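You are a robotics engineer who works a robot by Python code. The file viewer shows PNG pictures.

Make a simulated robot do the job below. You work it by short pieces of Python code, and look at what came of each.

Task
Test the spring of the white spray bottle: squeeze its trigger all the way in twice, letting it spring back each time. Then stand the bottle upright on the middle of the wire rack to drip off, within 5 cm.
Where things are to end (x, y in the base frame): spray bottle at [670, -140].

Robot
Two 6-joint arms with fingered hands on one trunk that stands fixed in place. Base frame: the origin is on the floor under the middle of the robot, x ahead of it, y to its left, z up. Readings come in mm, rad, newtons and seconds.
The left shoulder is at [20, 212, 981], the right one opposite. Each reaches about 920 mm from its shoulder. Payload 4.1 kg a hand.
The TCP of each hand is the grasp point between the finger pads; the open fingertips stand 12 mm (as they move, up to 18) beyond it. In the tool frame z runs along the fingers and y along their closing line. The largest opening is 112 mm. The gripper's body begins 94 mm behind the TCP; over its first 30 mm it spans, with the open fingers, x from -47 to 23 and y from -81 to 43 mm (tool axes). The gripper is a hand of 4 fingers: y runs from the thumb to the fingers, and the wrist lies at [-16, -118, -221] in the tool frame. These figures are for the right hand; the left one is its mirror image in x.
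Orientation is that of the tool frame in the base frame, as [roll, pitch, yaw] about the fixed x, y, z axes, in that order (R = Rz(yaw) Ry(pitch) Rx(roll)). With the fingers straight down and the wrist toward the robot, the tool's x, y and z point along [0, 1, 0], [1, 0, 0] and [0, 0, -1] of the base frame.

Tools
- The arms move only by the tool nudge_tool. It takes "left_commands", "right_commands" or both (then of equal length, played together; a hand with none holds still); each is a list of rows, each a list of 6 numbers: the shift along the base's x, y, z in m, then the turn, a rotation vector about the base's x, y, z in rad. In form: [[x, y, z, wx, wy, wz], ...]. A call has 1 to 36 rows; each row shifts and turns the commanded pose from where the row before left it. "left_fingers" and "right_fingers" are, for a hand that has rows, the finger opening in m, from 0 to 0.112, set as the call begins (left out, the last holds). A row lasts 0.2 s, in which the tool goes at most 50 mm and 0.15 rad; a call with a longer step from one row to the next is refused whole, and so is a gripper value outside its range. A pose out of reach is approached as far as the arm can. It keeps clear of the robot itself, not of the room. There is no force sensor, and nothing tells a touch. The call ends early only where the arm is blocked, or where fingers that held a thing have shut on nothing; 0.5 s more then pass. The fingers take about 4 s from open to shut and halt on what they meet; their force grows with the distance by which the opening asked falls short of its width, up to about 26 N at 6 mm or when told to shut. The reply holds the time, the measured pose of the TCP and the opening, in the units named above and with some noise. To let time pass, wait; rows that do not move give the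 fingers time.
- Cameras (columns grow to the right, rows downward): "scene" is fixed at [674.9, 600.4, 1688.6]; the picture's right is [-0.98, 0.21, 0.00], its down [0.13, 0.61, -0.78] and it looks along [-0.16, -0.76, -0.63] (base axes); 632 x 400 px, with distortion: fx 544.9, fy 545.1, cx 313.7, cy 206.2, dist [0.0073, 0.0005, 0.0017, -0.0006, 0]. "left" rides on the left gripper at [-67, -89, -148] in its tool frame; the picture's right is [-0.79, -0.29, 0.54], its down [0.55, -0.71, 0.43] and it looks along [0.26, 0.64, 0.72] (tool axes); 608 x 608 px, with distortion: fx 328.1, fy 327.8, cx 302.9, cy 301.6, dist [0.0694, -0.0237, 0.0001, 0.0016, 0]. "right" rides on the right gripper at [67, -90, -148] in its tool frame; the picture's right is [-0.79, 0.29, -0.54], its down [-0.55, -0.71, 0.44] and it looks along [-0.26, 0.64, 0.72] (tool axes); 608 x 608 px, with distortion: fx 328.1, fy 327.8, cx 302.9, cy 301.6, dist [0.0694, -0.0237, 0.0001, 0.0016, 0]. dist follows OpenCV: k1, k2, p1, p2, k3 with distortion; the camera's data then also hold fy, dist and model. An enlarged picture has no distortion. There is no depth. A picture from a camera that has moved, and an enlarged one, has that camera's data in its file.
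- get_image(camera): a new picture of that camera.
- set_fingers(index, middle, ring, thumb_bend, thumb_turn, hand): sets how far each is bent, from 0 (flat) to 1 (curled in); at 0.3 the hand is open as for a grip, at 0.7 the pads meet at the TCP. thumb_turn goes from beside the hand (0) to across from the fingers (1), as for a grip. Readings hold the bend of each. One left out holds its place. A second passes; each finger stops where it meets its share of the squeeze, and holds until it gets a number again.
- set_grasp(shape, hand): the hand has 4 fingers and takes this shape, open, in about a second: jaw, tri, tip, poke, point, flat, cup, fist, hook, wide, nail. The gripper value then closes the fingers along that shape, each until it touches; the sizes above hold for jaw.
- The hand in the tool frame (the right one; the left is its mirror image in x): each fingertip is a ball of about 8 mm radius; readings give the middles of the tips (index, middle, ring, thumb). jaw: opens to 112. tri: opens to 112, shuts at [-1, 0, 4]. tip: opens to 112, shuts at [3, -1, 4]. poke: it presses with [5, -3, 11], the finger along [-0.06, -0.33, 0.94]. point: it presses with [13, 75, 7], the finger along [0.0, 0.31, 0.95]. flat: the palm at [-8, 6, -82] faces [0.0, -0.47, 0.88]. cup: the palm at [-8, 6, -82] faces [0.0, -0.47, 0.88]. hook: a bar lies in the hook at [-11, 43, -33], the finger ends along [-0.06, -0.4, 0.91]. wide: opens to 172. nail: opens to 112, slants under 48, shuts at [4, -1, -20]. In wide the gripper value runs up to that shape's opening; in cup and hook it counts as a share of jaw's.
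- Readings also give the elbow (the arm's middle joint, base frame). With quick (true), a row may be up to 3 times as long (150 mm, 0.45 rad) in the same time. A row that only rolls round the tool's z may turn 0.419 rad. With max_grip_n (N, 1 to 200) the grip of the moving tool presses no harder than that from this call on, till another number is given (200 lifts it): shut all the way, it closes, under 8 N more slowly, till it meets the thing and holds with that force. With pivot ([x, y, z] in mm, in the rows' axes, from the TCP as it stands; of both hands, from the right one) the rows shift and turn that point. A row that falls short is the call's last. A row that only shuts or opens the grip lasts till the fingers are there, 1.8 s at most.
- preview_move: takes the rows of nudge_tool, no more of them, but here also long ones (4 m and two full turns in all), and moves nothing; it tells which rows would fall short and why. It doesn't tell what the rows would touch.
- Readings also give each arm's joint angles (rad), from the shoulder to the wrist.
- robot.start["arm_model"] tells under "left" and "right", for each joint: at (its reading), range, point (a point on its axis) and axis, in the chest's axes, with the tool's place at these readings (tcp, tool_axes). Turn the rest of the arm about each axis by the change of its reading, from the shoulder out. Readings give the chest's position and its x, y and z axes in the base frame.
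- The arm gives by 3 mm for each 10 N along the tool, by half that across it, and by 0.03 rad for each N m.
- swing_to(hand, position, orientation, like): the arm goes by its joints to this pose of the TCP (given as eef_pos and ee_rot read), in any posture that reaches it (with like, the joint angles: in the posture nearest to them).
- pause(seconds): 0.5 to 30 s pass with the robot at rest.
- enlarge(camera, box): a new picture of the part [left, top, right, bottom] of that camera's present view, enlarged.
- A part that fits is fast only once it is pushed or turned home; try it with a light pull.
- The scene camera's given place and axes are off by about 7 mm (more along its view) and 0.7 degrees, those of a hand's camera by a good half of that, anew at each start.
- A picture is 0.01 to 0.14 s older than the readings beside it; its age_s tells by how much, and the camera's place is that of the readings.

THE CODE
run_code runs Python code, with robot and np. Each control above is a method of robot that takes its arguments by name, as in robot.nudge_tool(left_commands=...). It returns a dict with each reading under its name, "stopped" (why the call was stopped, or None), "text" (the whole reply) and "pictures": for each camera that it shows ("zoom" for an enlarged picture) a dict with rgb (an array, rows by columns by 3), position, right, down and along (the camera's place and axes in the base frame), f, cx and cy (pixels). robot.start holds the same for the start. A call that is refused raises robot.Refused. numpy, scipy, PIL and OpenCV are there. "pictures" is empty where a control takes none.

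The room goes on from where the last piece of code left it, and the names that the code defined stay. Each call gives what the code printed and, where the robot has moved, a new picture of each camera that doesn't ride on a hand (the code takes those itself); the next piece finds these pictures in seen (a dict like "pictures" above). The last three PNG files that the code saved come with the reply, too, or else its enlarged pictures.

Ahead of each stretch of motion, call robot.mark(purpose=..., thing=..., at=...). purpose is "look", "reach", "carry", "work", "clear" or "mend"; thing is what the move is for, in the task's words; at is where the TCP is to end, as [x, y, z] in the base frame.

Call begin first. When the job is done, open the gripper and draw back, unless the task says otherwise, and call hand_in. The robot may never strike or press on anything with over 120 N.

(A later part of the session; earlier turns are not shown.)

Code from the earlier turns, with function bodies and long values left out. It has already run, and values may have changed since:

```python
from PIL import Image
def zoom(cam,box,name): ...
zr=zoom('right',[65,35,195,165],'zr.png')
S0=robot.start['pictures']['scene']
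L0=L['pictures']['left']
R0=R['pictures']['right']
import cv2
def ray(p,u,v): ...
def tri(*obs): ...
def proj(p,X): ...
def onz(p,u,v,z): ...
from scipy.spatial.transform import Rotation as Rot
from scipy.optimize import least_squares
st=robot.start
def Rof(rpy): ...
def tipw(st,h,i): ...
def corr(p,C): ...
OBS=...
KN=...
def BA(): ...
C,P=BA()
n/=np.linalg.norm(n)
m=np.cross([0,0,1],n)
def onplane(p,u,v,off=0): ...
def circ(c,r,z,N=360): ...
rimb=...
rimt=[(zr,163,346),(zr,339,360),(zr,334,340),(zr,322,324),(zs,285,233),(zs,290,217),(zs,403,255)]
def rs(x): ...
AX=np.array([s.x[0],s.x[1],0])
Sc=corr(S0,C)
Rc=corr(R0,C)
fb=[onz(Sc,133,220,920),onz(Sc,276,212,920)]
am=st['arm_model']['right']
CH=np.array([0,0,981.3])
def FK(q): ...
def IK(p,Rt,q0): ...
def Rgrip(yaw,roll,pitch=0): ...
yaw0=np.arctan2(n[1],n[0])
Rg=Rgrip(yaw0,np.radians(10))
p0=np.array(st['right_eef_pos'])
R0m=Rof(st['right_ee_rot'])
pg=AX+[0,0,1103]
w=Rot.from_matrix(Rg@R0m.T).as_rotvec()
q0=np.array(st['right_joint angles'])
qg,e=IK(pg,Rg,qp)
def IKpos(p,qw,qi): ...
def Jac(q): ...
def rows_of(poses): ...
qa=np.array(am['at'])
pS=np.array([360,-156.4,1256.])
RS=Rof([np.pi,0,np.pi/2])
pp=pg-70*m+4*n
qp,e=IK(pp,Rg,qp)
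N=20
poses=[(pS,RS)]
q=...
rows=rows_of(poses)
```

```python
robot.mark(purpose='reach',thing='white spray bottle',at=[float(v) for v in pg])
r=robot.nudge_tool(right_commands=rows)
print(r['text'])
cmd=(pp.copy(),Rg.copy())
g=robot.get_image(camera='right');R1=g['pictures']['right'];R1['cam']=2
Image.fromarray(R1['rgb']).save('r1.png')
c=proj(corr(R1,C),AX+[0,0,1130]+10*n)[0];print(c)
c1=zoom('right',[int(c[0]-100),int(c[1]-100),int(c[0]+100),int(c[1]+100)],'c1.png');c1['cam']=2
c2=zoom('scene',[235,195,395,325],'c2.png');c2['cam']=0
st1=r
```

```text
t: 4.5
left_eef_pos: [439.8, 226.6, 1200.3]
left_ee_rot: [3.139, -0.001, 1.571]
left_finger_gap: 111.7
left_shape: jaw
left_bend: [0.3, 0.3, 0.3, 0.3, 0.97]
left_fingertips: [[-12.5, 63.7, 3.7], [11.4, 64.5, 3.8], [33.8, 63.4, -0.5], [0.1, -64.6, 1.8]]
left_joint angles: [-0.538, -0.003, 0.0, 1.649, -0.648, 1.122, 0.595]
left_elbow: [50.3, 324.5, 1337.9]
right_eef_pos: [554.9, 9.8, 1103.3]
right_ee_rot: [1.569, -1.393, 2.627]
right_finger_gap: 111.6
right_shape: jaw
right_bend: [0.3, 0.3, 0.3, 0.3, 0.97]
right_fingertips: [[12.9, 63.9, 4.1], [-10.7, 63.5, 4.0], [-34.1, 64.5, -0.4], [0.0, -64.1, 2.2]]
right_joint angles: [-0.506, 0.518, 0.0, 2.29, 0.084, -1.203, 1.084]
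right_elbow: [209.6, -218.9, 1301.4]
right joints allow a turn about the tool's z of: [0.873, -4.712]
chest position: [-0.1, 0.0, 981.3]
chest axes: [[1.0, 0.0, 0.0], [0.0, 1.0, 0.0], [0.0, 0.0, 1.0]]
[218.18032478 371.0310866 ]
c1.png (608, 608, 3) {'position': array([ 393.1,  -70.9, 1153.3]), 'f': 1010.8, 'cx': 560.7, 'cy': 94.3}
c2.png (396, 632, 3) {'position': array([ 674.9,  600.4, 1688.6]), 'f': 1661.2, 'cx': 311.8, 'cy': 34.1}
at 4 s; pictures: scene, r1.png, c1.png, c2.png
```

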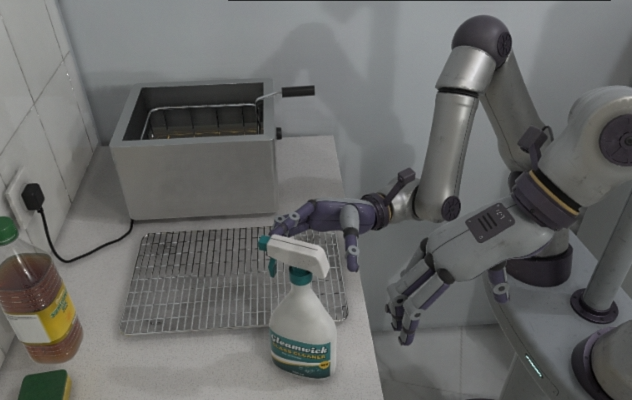

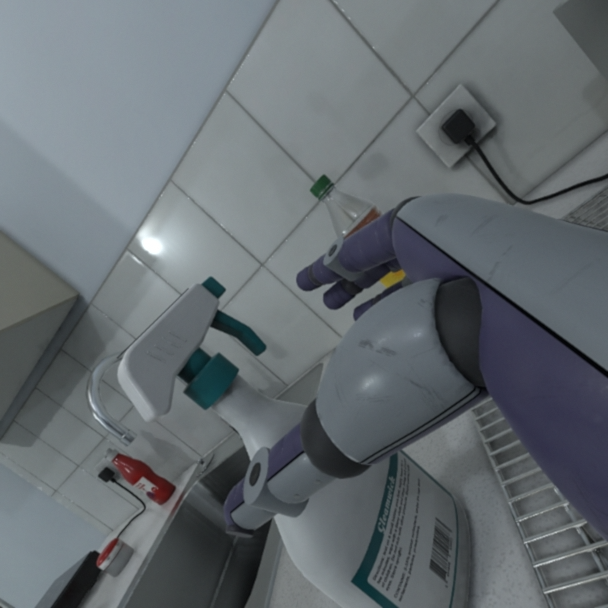

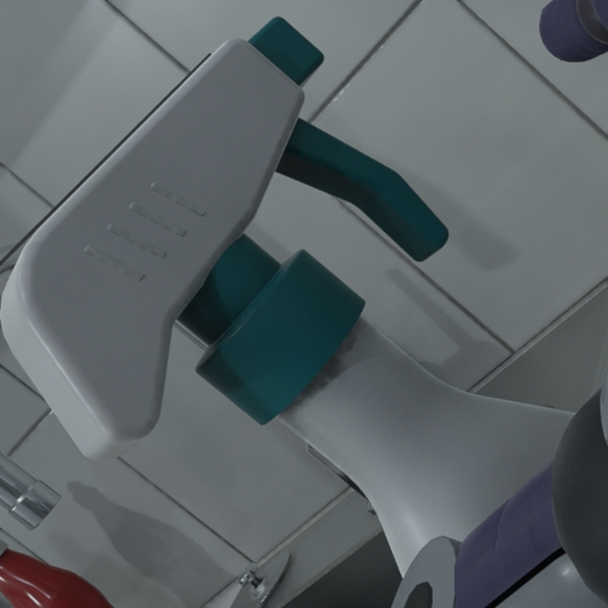

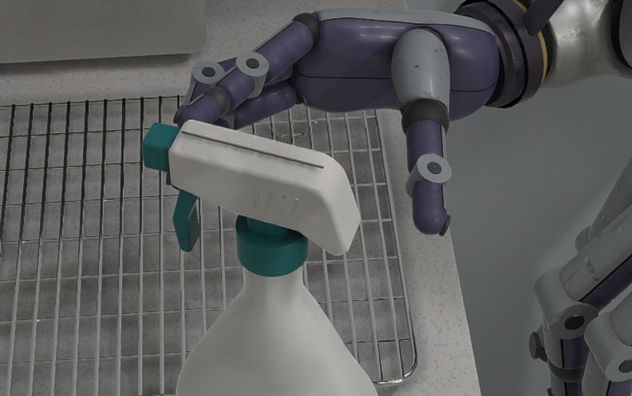

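```python
OBS['rib1t']=[(c1,87,250),(zr,228,235)];OBS['rib1b']=[(c1,143,278),(zr,231,286)]
OBS['rib4t']=[(c1,152,186),(zr,319,243)];OBS['rib4b']=[(c1,205,213),(zr,320,292)]
OBS['cap'].append((R1,318.5,184));OBS['plug'].append((R1,470,140))
OBS.pop('trig')
KN.append((c2,429,219,tipw(st1,'right',3)))
C,P=BA()
n=P['seamf']-P['seamr'];n[2]=0;n/=np.linalg.norm(n);m=np.cross([0,0,1],n);print(np.degrees(np.arctan2(n[1],n[0])))
rimb+=[(c1,264,424),(c1,300,394),(c1,340,347),(c1,365,304)]
rimt=rimt[1:6]+[(c1,196,369),(c1,302,250)]
def rs(x):
    r=[]
    for lst,z in((rimb,x[3]),(rimt,x[4])):
        for p,u,v in lst:
            q=proj(corr(p,C),circ(x[:2],x[2],z,3000));r.append(np.min(np.linalg.norm(q-[u,v],axis=1)))
    return r
s=least_squares(rs,[583,73,16.5,1119,1136]);print(s.x.round(1),np.round(s.fun,1))
AX=np.array([s.x[0],s.x[1],0]);O=AX.copy();print((P['seamr']-O)@m,(P['seamf']-O)@m)
def ortho(p,name,off=0,sr=(-60,70),zr_=(1060,1190),k=6,O_=None,n_=None):
    O_=O if O_ is None else O_;n_=n if n_ is None else n_;m_=np.cross([0,0,1],n_)
    ss=np.arange(sr[0],sr[1],1/k);zz=np.arange(zr_[1],zr_[0],-1/k)
    G=O_+off*m_+ss[None,:,None]*n_+zz[:,None,None]*np.array([0,0,1.])
    uv=proj(corr(p,C),G.reshape(-1,3)).reshape(len(zz),len(ss),2).astype(np.float32)
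    im=cv2.remap(p['rgb'],uv[...,0],uv[...,1],cv2.INTER_LINEAR);im=np.clip(im*1.5,0,255).astype(np.uint8);ov=im.copy()
    for v in range(sr[0],sr[1],10):
        x=int((v-sr[0])*k);cv2.line(ov,(x,0),(x,len(zz)),(255,255,0),1)
    for v in range(zr_[0],zr_[1],10):
        y=int((zr_[1]-v)*k);cv2.line(ov,(0,y),(len(ss),y),(255,255,0),1)
    im=cv2.addWeighted(im,.7,ov,.3,0)
    for v in range(sr[0],sr[1],10): cv2.putText(im,str(v),(int((v-sr[0])*k)+2,12),0,.4,(255,0,0),1)
    for v in range(zr_[0],zr_[1],10): cv2.putText(im,str(v),(2,int((zr_[1]-v)*k)-2),0,.4,(255,0,0),1)
    Image.fromarray(im).save(name)
ortho(c1,'o1.png')
```

```text
[[-0.0401  0.4638  7.9252 -0.0092 -0.0012  0.0085]
 [-0.909  -0.9732 -3.2757  0.0032  0.0028 -0.0009]
 [ 0.3392  2.5661  9.9127 -0.0014  0.0045  0.0033]] 2.8322083899093675
seamr (array([ 562.6,   83.4, 1177.7]), [0.1, 0.2, 0.2])
seamf (array([ 619.9,   50.8, 1181.2]), [0.1, 0.2, 0.1])
cap (array([ 985. ,  -56.4, 1183.5]), [0.5, 1.1, 1.2])
sun (array([948. , -46.8, 988.3]), [0.3, 0.3])
rFL (array([877. , -45.8, 924.3]), [0.6, 0.6])
rNL (array([496.6,   6.8, 924.2]), [1.6, 1.0, 0.9])
rNR (array([ 460. , -236.1,  926.6]), [1.2, 1.2])
sp1 (array([955. ,  21. , 937.6]), [0.3, 0.2, 0.4])
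sp2 (array([1015.6,   19.3,  941.4]), [0.6, 0.3, 0.5])
sp3 (array([960.9, 111.7, 937.9]), [0.5, 0.5])
sp4 (array([1022. ,  109.8,  939.7]), [0.5, 0.5])
plug (array([1004.7, -260.8, 1050.6]), [1.2, 1.2, 1.0])
g1 (array([1113.2,  150.7,  905.4]), [0.4, 0.4])
g3 (array([1045.2, -255.1,  911.1]), [1.1, 1.1])
rib1t (array([ 563. ,   68.2, 1168.3]), [0.0, 0.0])
rib1b (array([ 564.9,   66.9, 1157.3]), [0.2, 0.2])
rib4t (array([ 578.4,   59.3, 1168.5]), [0.1, 0.1])
rib4b (array([ 580.6,   58. , 1157.3]), [0.1, 0.1])
[-0.6  2.4] [-2.2 24.8]
[3.7 0.3] [-0.1 25.2]
[ 0.7 -2.4] [-7.3 10.8]
[-1.3  0.4] [-11.4  17.1]
[ -3.4 -13.6] [3.6 6.9]
[-1.7 -3. ] [ 0.5 13.9]
[-1.2 -1.1] [-5.8 14.4]
-29.631380565347406
[ 583.9   71.6   16.8 1118.7 1136.6] [1.8 0.7 0.5 1.4 1.6 2.8 0.9 1.3 2.5 1.8 0.9 1.  0.8 1.3 1.2 4.1 3.2 1.2 0.3 1.6 3.2 0.  2.9 2.2 1.4]
-0.2988790547824306 -0.2988790547824341
at 4 s; pictures: o1.png
```

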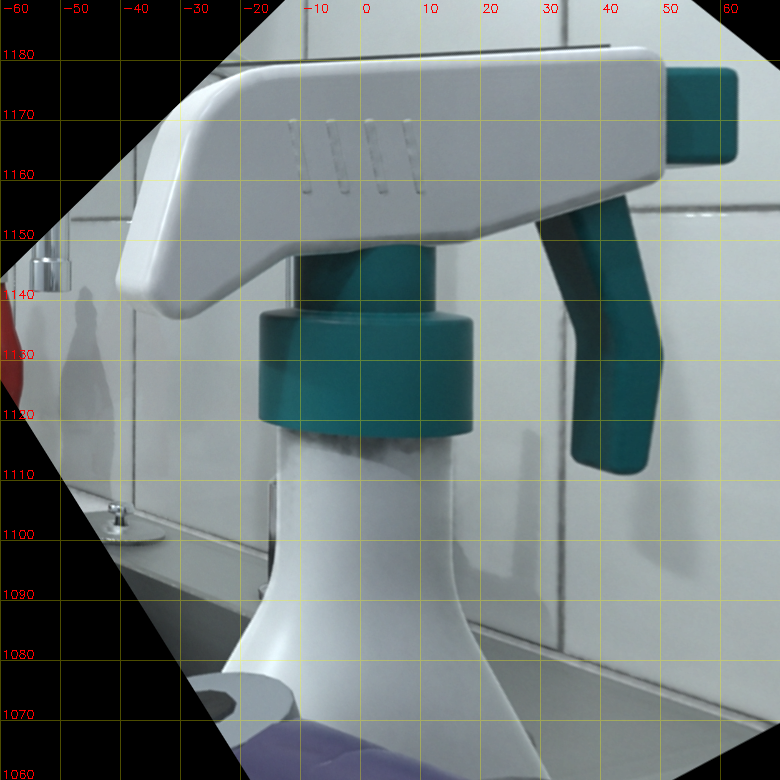

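```python
def drawtips(p,s_,name,extra=None):
    im=np.clip(p['rgb']*1.5,0,255).astype(np.uint8).copy()
    for q,col in((p,(255,0,0)),(corr(p,C),(0,255,0))):
        for i in range(4):
            X=tipw(s_,'right',i);d=X-q['position'];d/=np.linalg.norm(d)
            e1=np.cross(d,[0,0,1]);e1/=np.linalg.norm(e1);e2=np.cross(d,e1)
            t=np.linspace(0,2*np.pi,60)[:,None]
            uv=proj(q,X+8*(np.cos(t)*e1+np.sin(t)*e2))
            cv2.polylines(im,[uv.round().astype(np.int32)],True,col,1)
    Image.fromarray(im).save(name)
d1=zoom('right',[200,450,310,560],'d1.png');d1['cam']=2;drawtips(d1,st1,'d1.png')
d2=zoom('right',[280,230,390,340],'d2.png');d2['cam']=2;drawtips(d2,st1,'d2.png')
drawtips(c2,st1,'d3.png')
```

```text
d1.png (608, 608, 3) {'position': array([ 393.1,  -70.9, 1153.3]), 'f': 1844.2, 'cx': 569.0, 'cy': -810.0}
d2.png (608, 608, 3) {'position': array([ 393.1,  -70.9, 1153.3]), 'f': 1815.5, 'cx': 127.7, 'cy': 395.3}
at 4 s; pictures: d1.png, d2.png, d3.png
```

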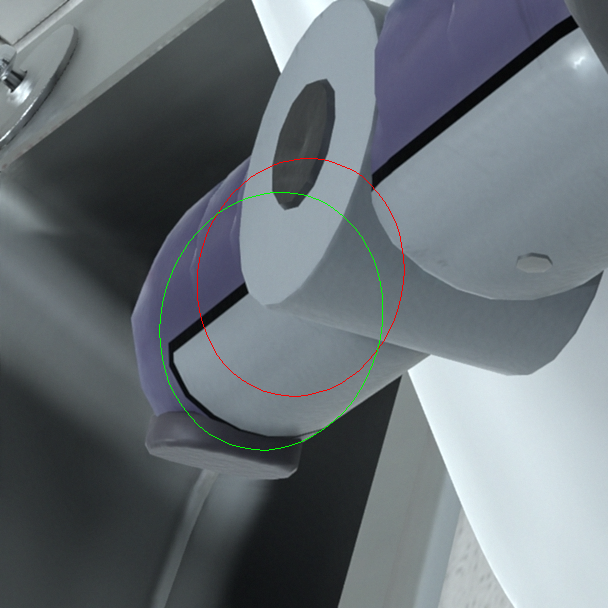

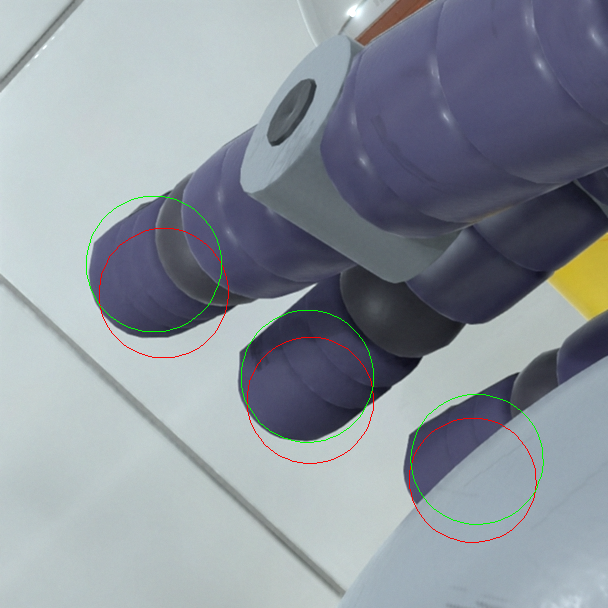

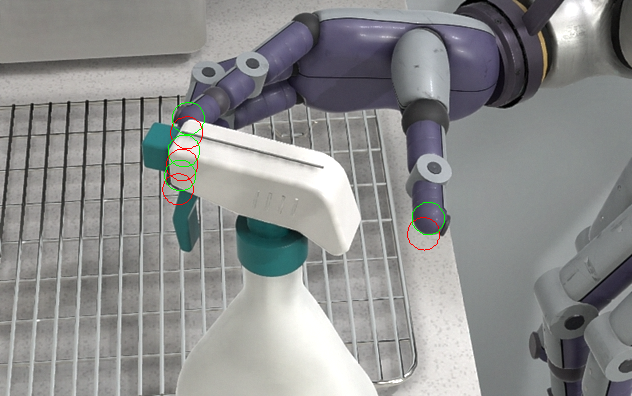

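```python
AX=np.array([584.3,71.3,0]);O=AX.copy();yaw0=np.arctan2(n[1],n[0])
def ease(N):
    u=np.arange(N+1)/N;return 0.3*u+0.7*(3*u*u-2*u**3)
Rg2=Rgrip(yaw0,np.radians(8))
pg=AX+[0,0,1105]-5.5*m
d=pg-np.array(st1['right_eef_pos']);w=Rot.from_matrix(Rg2@cmd[1].T).as_rotvec()
rows=[[float(v) for v in np.concatenate([d/1000,w])*f] for f in np.diff(ease(6))]
robot.mark(purpose='reach',thing='white spray bottle',at=[float(v) for v in pg])
r=robot.nudge_tool(right_commands=rows);cmd=(cmd[0]+d,Rg2)
def rep(r):
    print({k:v for k,v in r.items() if k.startswith('right') or k in('t','stopped')})
    for i,nm in enumerate(['index','middle','ring','thumb']):
        X=tipw(r,'right',i)-O;print(nm,np.round([X@n,X@m,X[2]],1))
print(pg);rep(r);st2=r
def look(tag,r):
    g=robot.get_image(camera='right')['pictures']['right'];g['cam']=2
    c=proj(corr(g,C),np.array(r['right_eef_pos'])+Rof(r['right_ee_rot'])@[22,10,5])[0]
    a=zoom('right',[int(c[0]-120),int(c[1]-120),int(c[0]+120),int(c[1]+120)],tag+'_r.png');a['cam']=2
    c=proj(corr(S0,C),np.array(r['right_eef_pos'])+[0,0,20])[0]
    b=zoom('scene',[int(c[0]-70),int(c[1]-45),int(c[0]+70),int(c[1]+45)],tag+'_s.png');b['cam']=0
    return a,b
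e1,e2=look('e',r)
e3=zoom('left',[380,60,560,240],'e_l.png');e3['cam']=1
```

```text
[ 581.58070095   66.51926651 1105.        ]
{'stopped': None, 't': 6.1, 'right_eef_pos': [580.0, 68.3, 1104.5], 'right_ee_rot': [1.576, -1.433, 2.624], 'right_finger_gap': 111.6, 'right_shape': 'jaw', 'right_bend': [0.3, 0.3, 0.3, 0.3, 0.97], 'right_fingertips': [[12.9, 63.9, 4.1], [-10.7, 63.5, 4.0], [-34.1, 64.5, -0.4], [0.0, -64.1, 2.2]], 'right_joint angles': [-0.599, 0.618, 0.0, 2.098, 0.201, -1.093, 1.058], 'right_elbow': [220.8, -180.3, 1292.5], "right joints allow a turn about the tool's z of": [0.698, -4.712]}
index [  59.2   -0.3 1126.1]
middle [  62.1   -0.4 1102.6]
ring [  66.3   -4.8 1079.6]
thumb [ -65.8   -2.8 1095.7]
e_r.png (608, 608, 3) {'position': array([ 421. ,  -14.9, 1158.2]), 'f': 839.8, 'cx': 401.5, 'cy': 215.7}
e_s.png (396, 632, 3) {'position': array([ 674.9,  600.4, 1688.6]), 'f': 2401.0, 'cx': 363.0, 'cy': -87.3}
e_l.png (608, 608, 3) {'position': array([ 350.7,  161.5, 1348.2]), 'f': 1141.7, 'cx': -256.9, 'cy': 815.2}
at 6 s; pictures: scene, e_r.png, e_s.png, e_l.png
```

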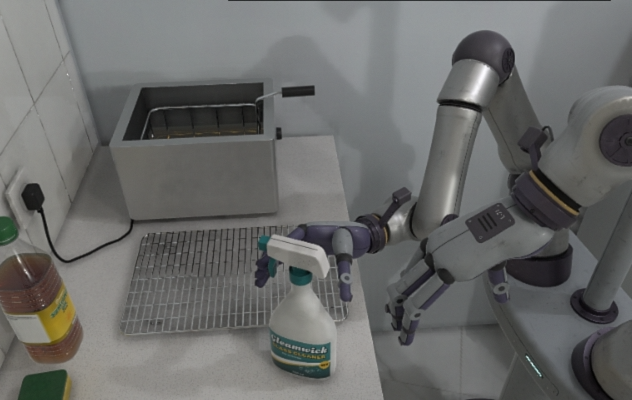

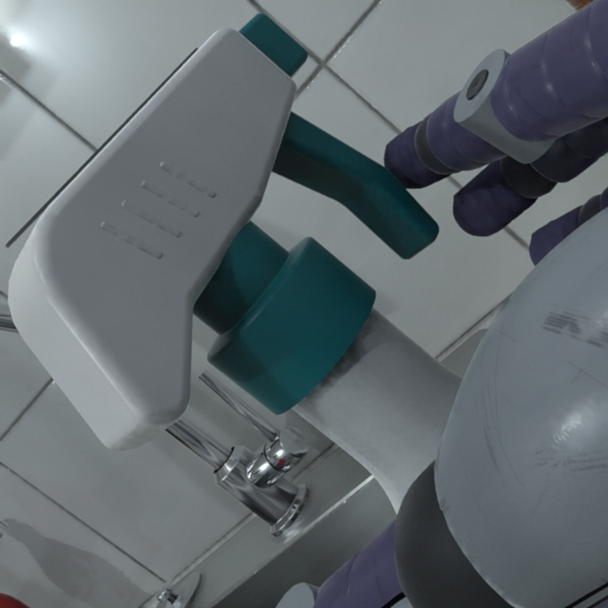

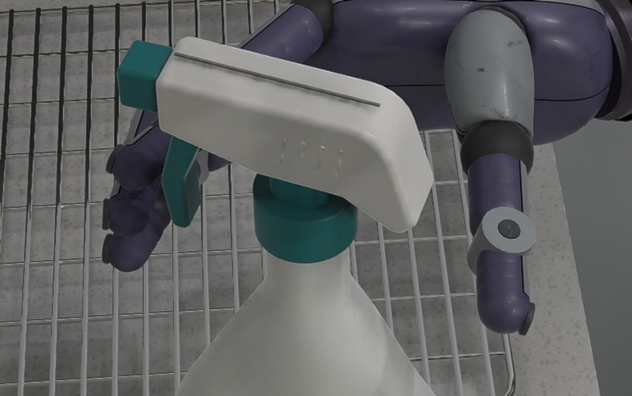

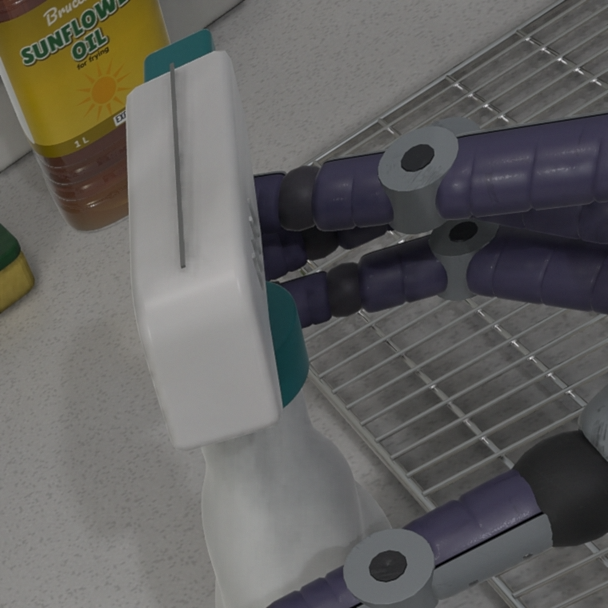

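```python
for nm,uv in(('rib1t',(104,225)),('rib1b',(162,256)),('rib4t',(163,164)),('rib4b',(215,196))): print(nm,proj(corr(e1,C),P[nm]).round(1),uv)
print(proj(corr(e2,C),P['seamr']),proj(corr(e3,C),P['seamr']))
drawtips(e2,st2,'d3.png');ortho(e1,'o1.png',sr=(-60,80));drawtips(e3,st2,'d2.png')
for nm,ob in(('index',[(e1,414,157),(e2,134,165)]),('middle',[(e1,482,208),(e2,126,213)])):
    X,e=tri(*[(corr(p,C),u,v) for p,u,v in ob]);X=X-O;print(nm,np.round([X@n,X@m,X[2]],1),e)
```

```text
rib1t [[100.4 220.3]] (104, 225)
rib1b [[159.  251.5]] (162, 256)
rib4t [[159.3 159.5]] (163, 164)
rib4b [[213.4 189.6]] (215, 196)
[[380.16273874 105.25096337]] [[182.71169765 265.70812234]]
index [  59.3   -1.9 1125.4] [0.0, 0.0]
middle [  63.2   -0.7 1102.6] [0.2, 0.2]
at 6 s; pictures: d3.png, o1.png, d2.png
```

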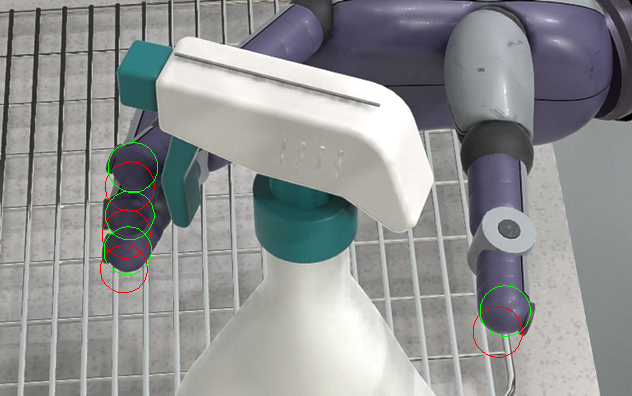

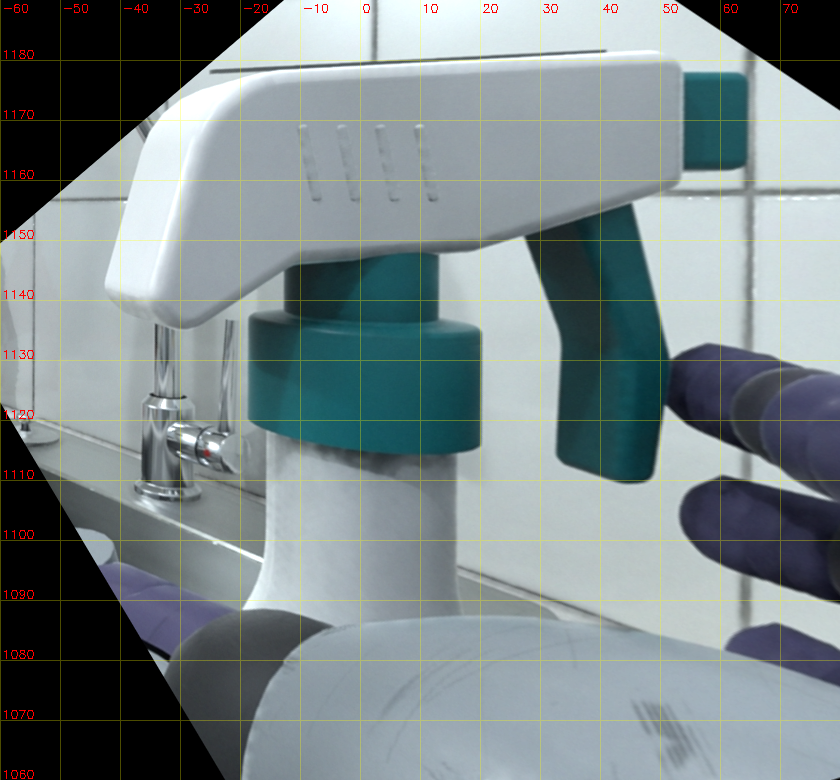

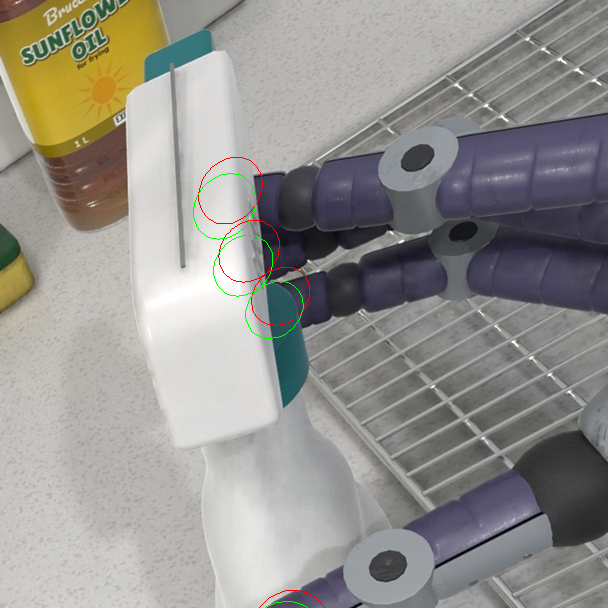

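```python
robot.mark(purpose='reach',thing='white spray bottle',at=[float(v) for v in pg])
r=robot.set_fingers(middle=0.7,ring=0.5,thumb_bend=0.7,hand='right')
rep(r);st3=r
f1,f2=look('f',r)
f3=zoom('left',[380,60,560,240],'f_l.png');f3['cam']=1
```

```text
{'stopped': None, 't': 7.4, 'right_eef_pos': [579.8, 68.2, 1104.0], 'right_ee_rot': [1.567, -1.434, 2.633], 'right_finger_gap': 61.4, 'right_shape': 'fingers', 'right_bend': [0.27, 0.52, 0.5, 0.71, 0.99], 'right_fingertips': [[11.9, 67.3, 1.9], [-11.2, 30.9, 8.6], [-32.0, 36.3, 0.3], [5.1, -8.8, 3.4]], 'right_joint angles': [-0.599, 0.618, 0.0, 2.1, 0.201, -1.091, 1.059], 'right_elbow': [220.8, -180.3, 1292.5]}
index [  62.7   -2.7 1125. ]
middle [  29.7    3.8 1097.1]
ring [  37.9   -4.4 1077.2]
thumb [ -11.8   -1.6 1107.9]
f_r.png (608, 608, 3) {'position': array([ 420.9,  -15. , 1158. ]), 'f': 839.8, 'cx': 401.5, 'cy': 215.7}
f_s.png (396, 632, 3) {'position': array([ 674.9,  600.4, 1688.6]), 'f': 2401.0, 'cx': 363.0, 'cy': -87.3}
f_l.png (608, 608, 3) {'position': array([ 350.7,  161.6, 1348.2]), 'f': 1141.7, 'cx': -256.9, 'cy': 815.2}
at 7 s; pictures: scene, f_r.png, f_s.png, f_l.png
```

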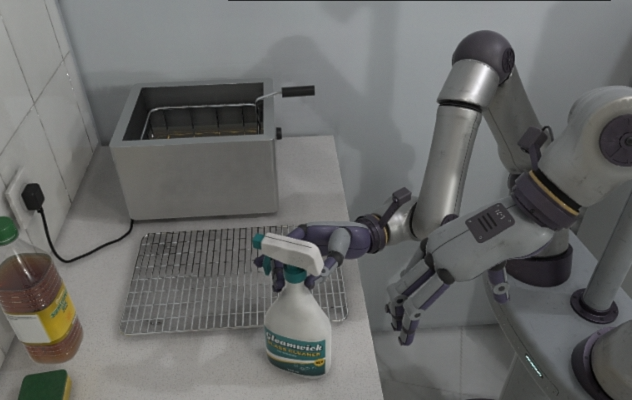

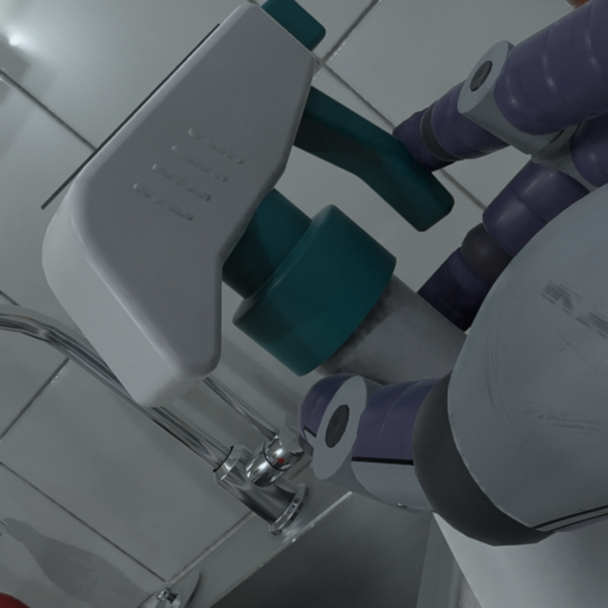

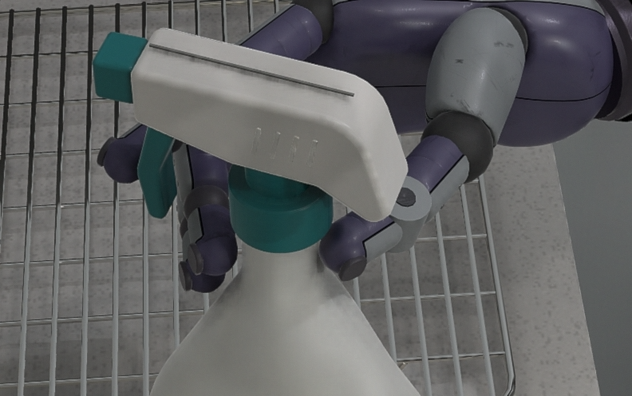

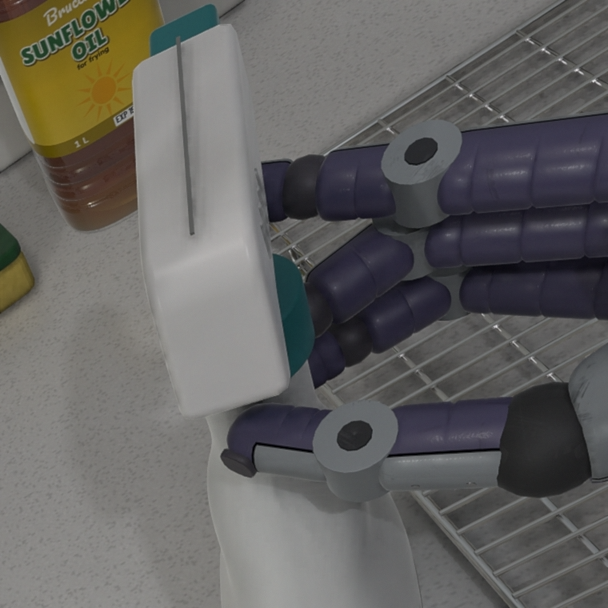

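```python
B0=np.stack([n,m,[0,0,1]],1);O3=O+[0,0,1110]
MB={k:B0.T@(P[k]-O3) for k in('seamr','seamf','rib1t','rib1b','rib4t','rib4b')}
def fitpose(obs,x0=np.zeros(6)):
    def f(x):
        Rb=B0@Rot.from_rotvec(x[3:]).as_matrix();ob=O3+B0@x[:3]
        return np.concatenate([proj(corr(p,C),ob+Rb@MB[k])[0]-[u,v] for k,p,u,v in obs])
    s=least_squares(f,x0,x_scale=[1,1,1,.01,.01,.01]);print('shift',s.x[:3].round(1),'rot deg',np.degrees(s.x[3:]).round(1),'res',np.abs(s.fun).max().round(1))
    return O3+B0@s.x[:3],B0@Rot.from_rotvec(s.x[3:]).as_matrix()
def ortho2(p,pose,off=-6,sr=(-50,70),zr_=(-30,80),k=5):
    ss=np.arange(sr[0],sr[1],1/k);zz=np.arange(zr_[1],zr_[0],-1/k);ob,Rb=pose
    G=ob+off*Rb[:,1]+ss[None,:,None]*Rb[:,0]+zz[:,None,None]*Rb[:,2]
    uv=proj(corr(p,C),G.reshape(-1,3)).reshape(len(zz),len(ss),2).astype(np.float32)
    im=cv2.remap(p['rgb'],uv[...,0],uv[...,1],cv2.INTER_LINEAR);im=np.clip(255*(im/255*1.4)**.7,0,255).astype(np.uint8);ov=im.copy()
    for v in range(sr[0],sr[1],10):
        x=int((v-sr[0])*k);cv2.line(ov,(x,0),(x,len(zz)),(255,255,0),1)
    for v in range(zr_[0],zr_[1],10):
        y=int((zr_[1]-v)*k);cv2.line(ov,(0,y),(len(ss),y),(255,255,0),1)
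    im=cv2.addWeighted(im,.7,ov,.3,0)
    for v in range(sr[0],sr[1],10): cv2.putText(im,str(v),(int((v-sr[0])*k)+2,12),0,.4,(255,0,0),1)
    for v in range(zr_[0],zr_[1],10): cv2.putText(im,str(v),(2,int((zr_[1]-v)*k)-2),0,.4,(255,0,0),1)
    return im
pe=fitpose([('seamr',e2,380,105),('seamf',e2,175,54),('seamr',e3,183,266),('seamf',e3,171,63),('rib1t',e1,104,225),('rib1b',e1,162,256),('rib4t',e1,163,164),('rib4b',e1,215,196),('seamr',e1,7,246),('seamf',e1,195,49)])
pf=fitpose([('seamr',f2,354,95),('seamf',f2,149,45),('seamr',f3,191,234),('seamf',f3,178,37),('rib1t',f1,136,187),('rib1b',f1,193,218),('rib4t',f1,191,131),('rib4b',f1,243,163),('seamr',f1,42,207),('seamf',f1,218,24)])
Image.fromarray(np.hstack([ortho2(e1,pe),ortho2(f1,pf)])).save('o1.png')
Image.fromarray(np.hstack([ortho2(e2,pe,6),ortho2(f2,pf,6)])).save('o2.png')
zz=zoom('scene',[220,215,380,395],'z2.png')
```

```text
shift [0.3 5.  0.3] rot deg [ 4.2 -0.3  0.8] res 1.7
shift [9.2 3.1 0.2] rot deg [ 4.1 -0.2  0.9] res 2.6
z2.png (396, 632, 3) {'position': array([ 674.9,  600.4, 1688.6]), 'f': 1201.7, 'cx': 346.1, 'cy': -19.3}
at 7 s; pictures: o1.png, o2.png, z2.png
```

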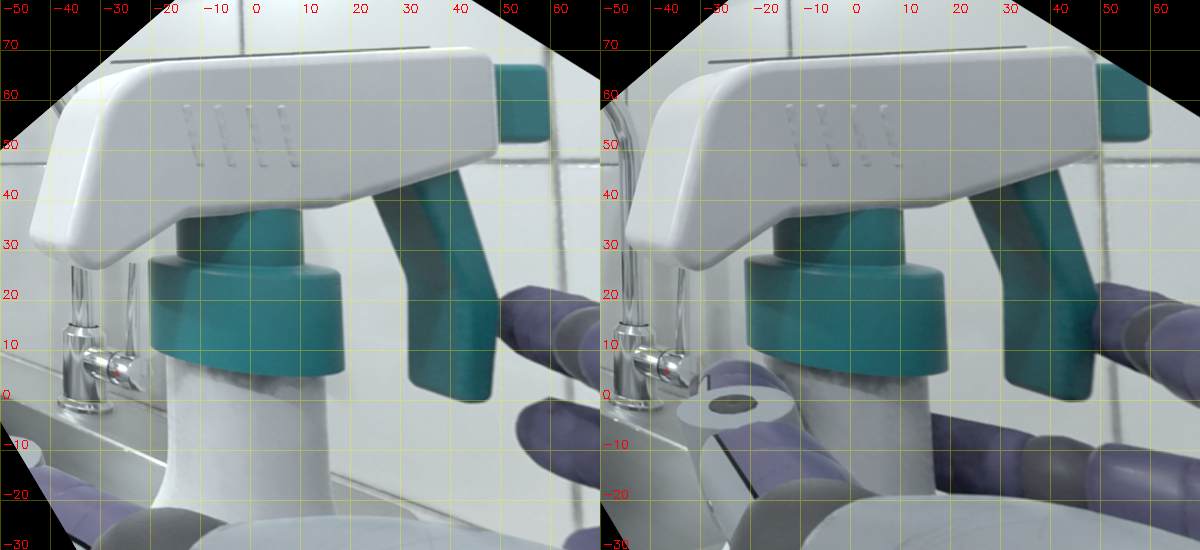

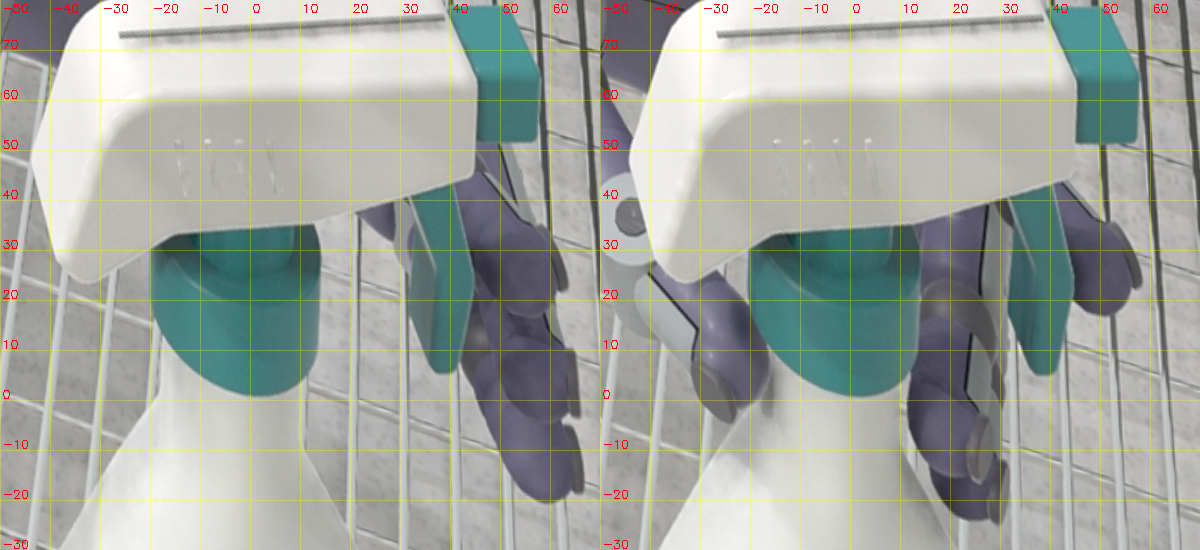

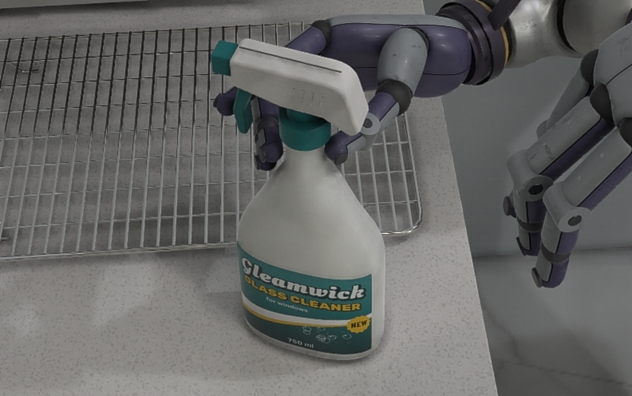

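```python
MB={k:B0.T@(pe[0]+pe[1]@v-O3) for k,v in MB.items()}
robot.mark(purpose='work',thing='trigger of the white spray bottle',at=[float(v) for v in pg])
r=robot.set_fingers(index=0.7,hand='right')
rep(r);st4=r
g1,g2=look('g',r)
g3=zoom('left',[380,60,560,240],'g_l.png');g3['cam']=1
```

```text
{'stopped': None, 't': 8.3, 'right_eef_pos': [579.8, 66.3, 1104.9], 'right_ee_rot': [1.57, -1.434, 2.627], 'right_finger_gap': 62.6, 'right_shape': 'fingers', 'right_bend': [0.27, 0.53, 0.5, 0.69, 1.0], 'right_fingertips': [[11.7, 68.2, 1.3], [-10.8, 28.9, 9.0], [-32.0, 36.3, 0.3], [2.8, -9.1, 3.1]], 'right_joint angles': [-0.6, 0.616, 0.0, 2.098, 0.206, -1.089, 1.058], 'right_elbow': [222.7, -177.5, 1293.1]}
index [  64.5   -5.2 1125.8]
middle [  28.6    2.5 1098.1]
ring [  38.9   -6.2 1078.1]
thumb [ -10.8   -3.5 1106.4]
g_r.png (608, 608, 3) {'position': array([ 422. ,  -14.8, 1158.7]), 'f': 839.4, 'cx': 399.0, 'cy': 220.5}
g_s.png (396, 632, 3) {'position': array([ 674.9,  600.4, 1688.6]), 'f': 2401.0, 'cx': 363.0, 'cy': -82.9}
g_l.png (608, 608, 3) {'position': array([ 350.7,  161.6, 1348.3]), 'f': 1141.7, 'cx': -256.9, 'cy': 815.2}
at 8 s; pictures: scene, g_r.png, g_s.png, g_l.png
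```

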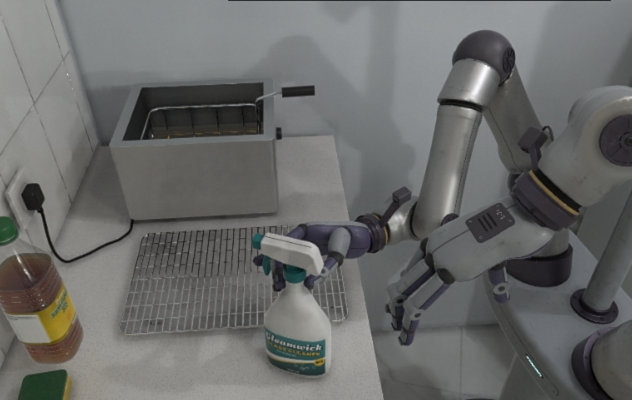

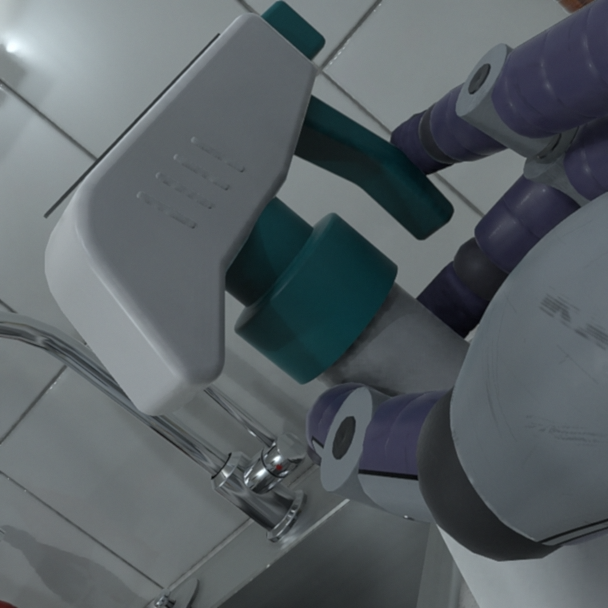

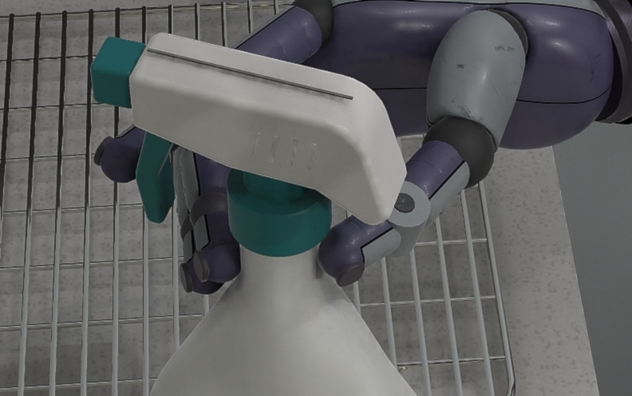

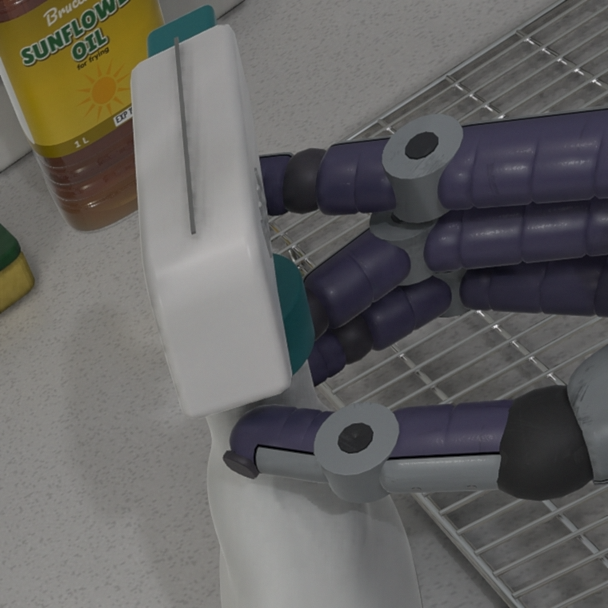

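```python
print(st4['text'])
pe=fitpose([('seamr',e2,380,105),('seamf',e2,175,54),('seamr',e3,183,266),('seamf',e3,171,63),('rib1t',e1,104,225),('rib1b',e1,162,256),('rib4t',e1,163,164),('rib4b',e1,215,196),('seamr',e1,7,246),('seamf',e1,195,49)])
pf=fitpose([('seamr',f2,354,95),('seamf',f2,149,45),('seamr',f3,191,234),('seamf',f3,178,37),('rib1t',f1,136,187),('rib1b',f1,193,218),('rib4t',f1,191,131),('rib4b',f1,243,163),('seamr',f1,42,207),('seamf',f1,218,24)])
pg_=fitpose([('seamr',g2,353,98),('seamf',g2,148,49),('seamr',g3,193,233),('seamf',g3,177,37),('rib1t',g1,139,195),('rib1b',g1,196,227),('rib4t',g1,194,139),('rib4b',g1,245,172),('seamr',g1,46,216),('seamf',g1,218,34)])
kw=dict(sr=(10,60),zr_=(-10,60),k=8)
Image.fromarray(np.hstack([ortho2(a,b,**kw) for a,b in((e1,pe),(f1,pf),(g1,pg_))])).save('o1.png')
Image.fromarray(np.hstack([ortho2(a,b,6,**kw) for a,b in((e2,pe),(f2,pf),(g2,pg_))])).save('o2.png')
h=zoom('right',[260,195,380,315],'h.png')
```

```text
t: 8.3
left_eef_pos: [439.8, 226.7, 1200.3]
left_ee_rot: [3.139, 0.001, 1.571]
left_finger_gap: 111.7
left_shape: jaw
left_bend: [0.3, 0.3, 0.3, 0.3, 0.97]
left_fingertips: [[-12.5, 63.7, 3.7], [11.4, 64.5, 3.8], [33.8, 63.4, -0.5], [0.1, -64.6, 1.8]]
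left_joint angles: [-0.538, -0.003, 0.0, 1.648, -0.646, 1.122, 0.595]
left_elbow: [50.3, 324.5, 1337.9]
right_eef_pos: [579.8, 66.3, 1104.9]
right_ee_rot: [1.57, -1.434, 2.627]
right_finger_gap: 62.6
right_shape: fingers
right_bend: [0.27, 0.53, 0.5, 0.69, 1.0]
right_fingertips: [[11.7, 68.2, 1.3], [-10.8, 28.9, 9.0], [-32.0, 36.3, 0.3], [2.8, -9.1, 3.1]]
right_joint angles: [-0.6, 0.616, 0.0, 2.098, 0.206, -1.089, 1.058]
right_elbow: [222.7, -177.5, 1293.1]
chest position: [-0.1, 0.0, 981.3]
chest axes: [[1.0, 0.0, 0.0], [0.0, 1.0, 0.0], [0.0, 0.0, 1.0]]
shift [ 0. -0. -0.] rot deg [-0. -0. -0.] res 1.7
shift [ 9.  -2.  -0.1] rot deg [-0.1  0.1  0.1] res 2.6
shift [ 9.6 -1.2 -0.5] rot deg [0.6 0.  0.7] res 2.6
h.png (608, 608, 3) {'position': array([ 422. ,  -14.8, 1158.7]), 'f': 1668.0, 'cx': 217.7, 'cy': 539.1}
at 8 s; pictures: o1.png, o2.png, h.png
```

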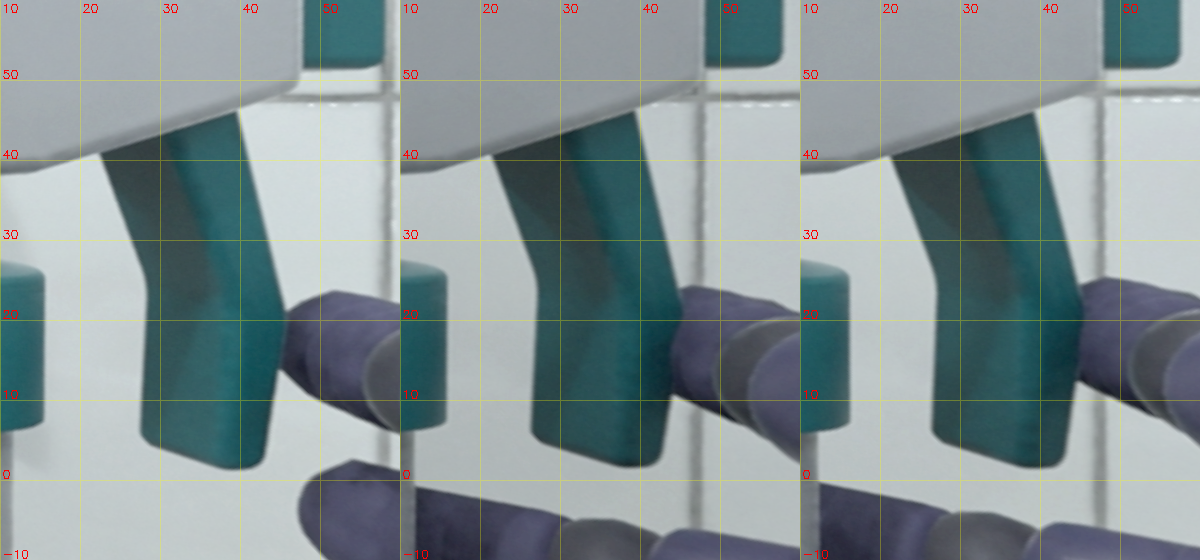

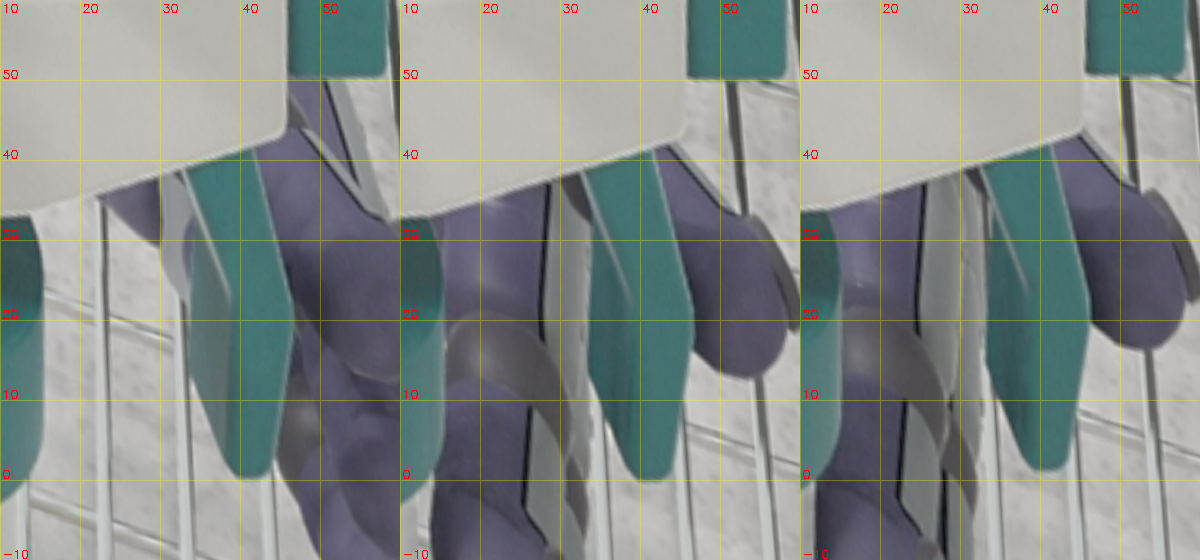

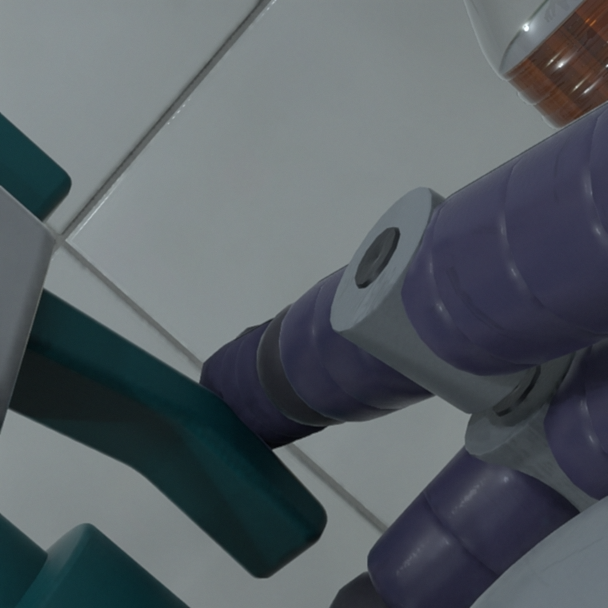

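```python
g=robot.get_image(camera='right');print({k:v for k,v in g.items() if k in('t','right_bend','right_fingertips')})
r=robot.set_fingers(index=0.9,hand='right')
rep(r);st5=r
g1,g2=look('g',r)
```

```text
{}
{'stopped': None, 't': 9.2, 'right_eef_pos': [579.4, 66.3, 1105.4], 'right_ee_rot': [1.557, -1.434, 2.64], 'right_finger_gap': 63.3, 'right_shape': 'fingers', 'right_bend': [0.27, 0.52, 0.5, 0.69, 1.0], 'right_fingertips': [[11.7, 68.2, 1.3], [-11.0, 30.3, 9.6], [-32.0, 36.3, 0.3], [0.0, -8.5, 3.3]], 'right_joint angles': [-0.6, 0.614, 0.0, 2.098, 0.206, -1.089, 1.058], 'right_elbow': [218.9, -176.8, 1297.1]}
index [  64.2   -5.4 1126.3]
middle [  29.7    2.9 1098.7]
ring [  38.5   -6.3 1078.6]
thumb [ -10.2   -3.5 1104.2]
g_r.png (608, 608, 3) {'position': array([ 421.6,  -15. , 1159.1]), 'f': 839.4, 'cx': 399.0, 'cy': 220.5}
g_s.png (396, 632, 3) {'position': array([ 674.9,  600.4, 1688.6]), 'f': 2401.0, 'cx': 363.0, 'cy': -82.9}
at 9 s; pictures: scene, g_r.png, g_s.png
```

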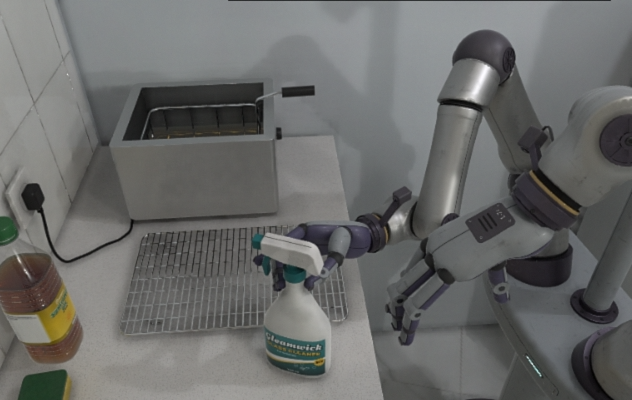

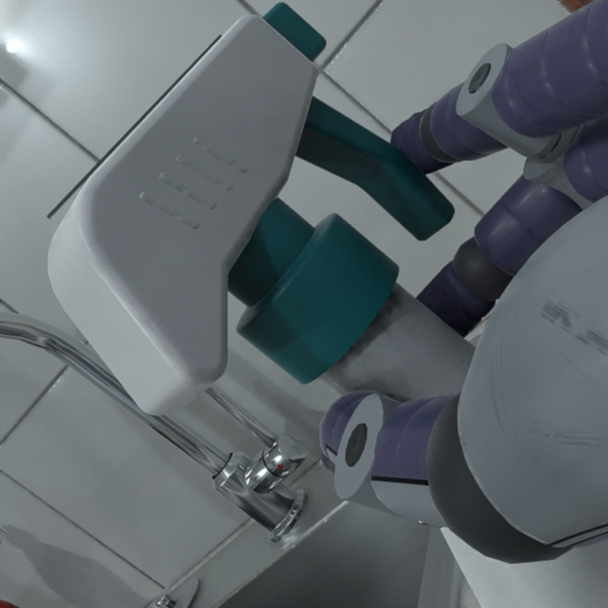

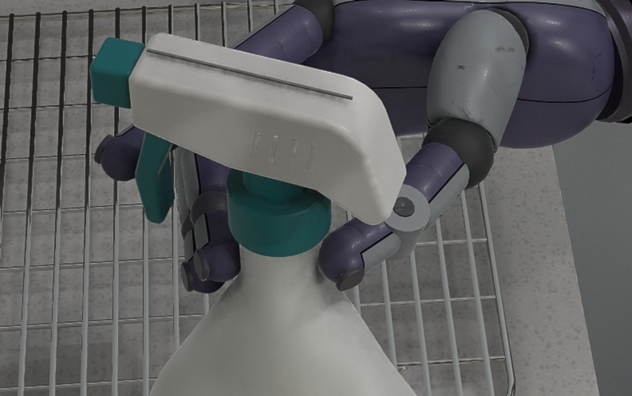

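```python
robot.mark(purpose='mend',thing='trigger of the white spray bottle',at=[float(v) for v in pg])
r=robot.set_fingers(index=0.2,hand='right')
rep(r);st6=r
h1,h2=look('h',r)
```

```text
{'stopped': None, 't': 10.2, 'right_eef_pos': [579.3, 66.5, 1105.3], 'right_ee_rot': [1.564, -1.434, 2.636], 'right_finger_gap': 71.2, 'right_shape': 'fingers', 'right_bend': [0.2, 0.5, 0.5, 0.71, 1.0], 'right_fingertips': [[13.6, 78.5, -3.3], [-10.5, 33.1, 9.9], [-32.2, 37.3, 0.3], [-2.8, -6.3, 2.2]], 'right_joint angles': [-0.6, 0.614, 0.0, 2.1, 0.204, -1.089, 1.058], 'right_elbow': [218.9, -176.8, 1297.1]}
index [  74.    -9.6 1129.5]
middle [  32.2    3.4 1099.4]
ring [  39.4   -6.1 1078.5]
thumb [  -7.8   -4.5 1101.7]
h_r.png (608, 608, 3) {'position': array([ 421.5,  -14.8, 1159. ]), 'f': 839.4, 'cx': 399.0, 'cy': 220.5}
h_s.png (396, 632, 3) {'position': array([ 674.9,  600.4, 1688.6]), 'f': 2401.0, 'cx': 363.0, 'cy': -82.9}
at 10 s; pictures: scene, h_r.png, h_s.png
```

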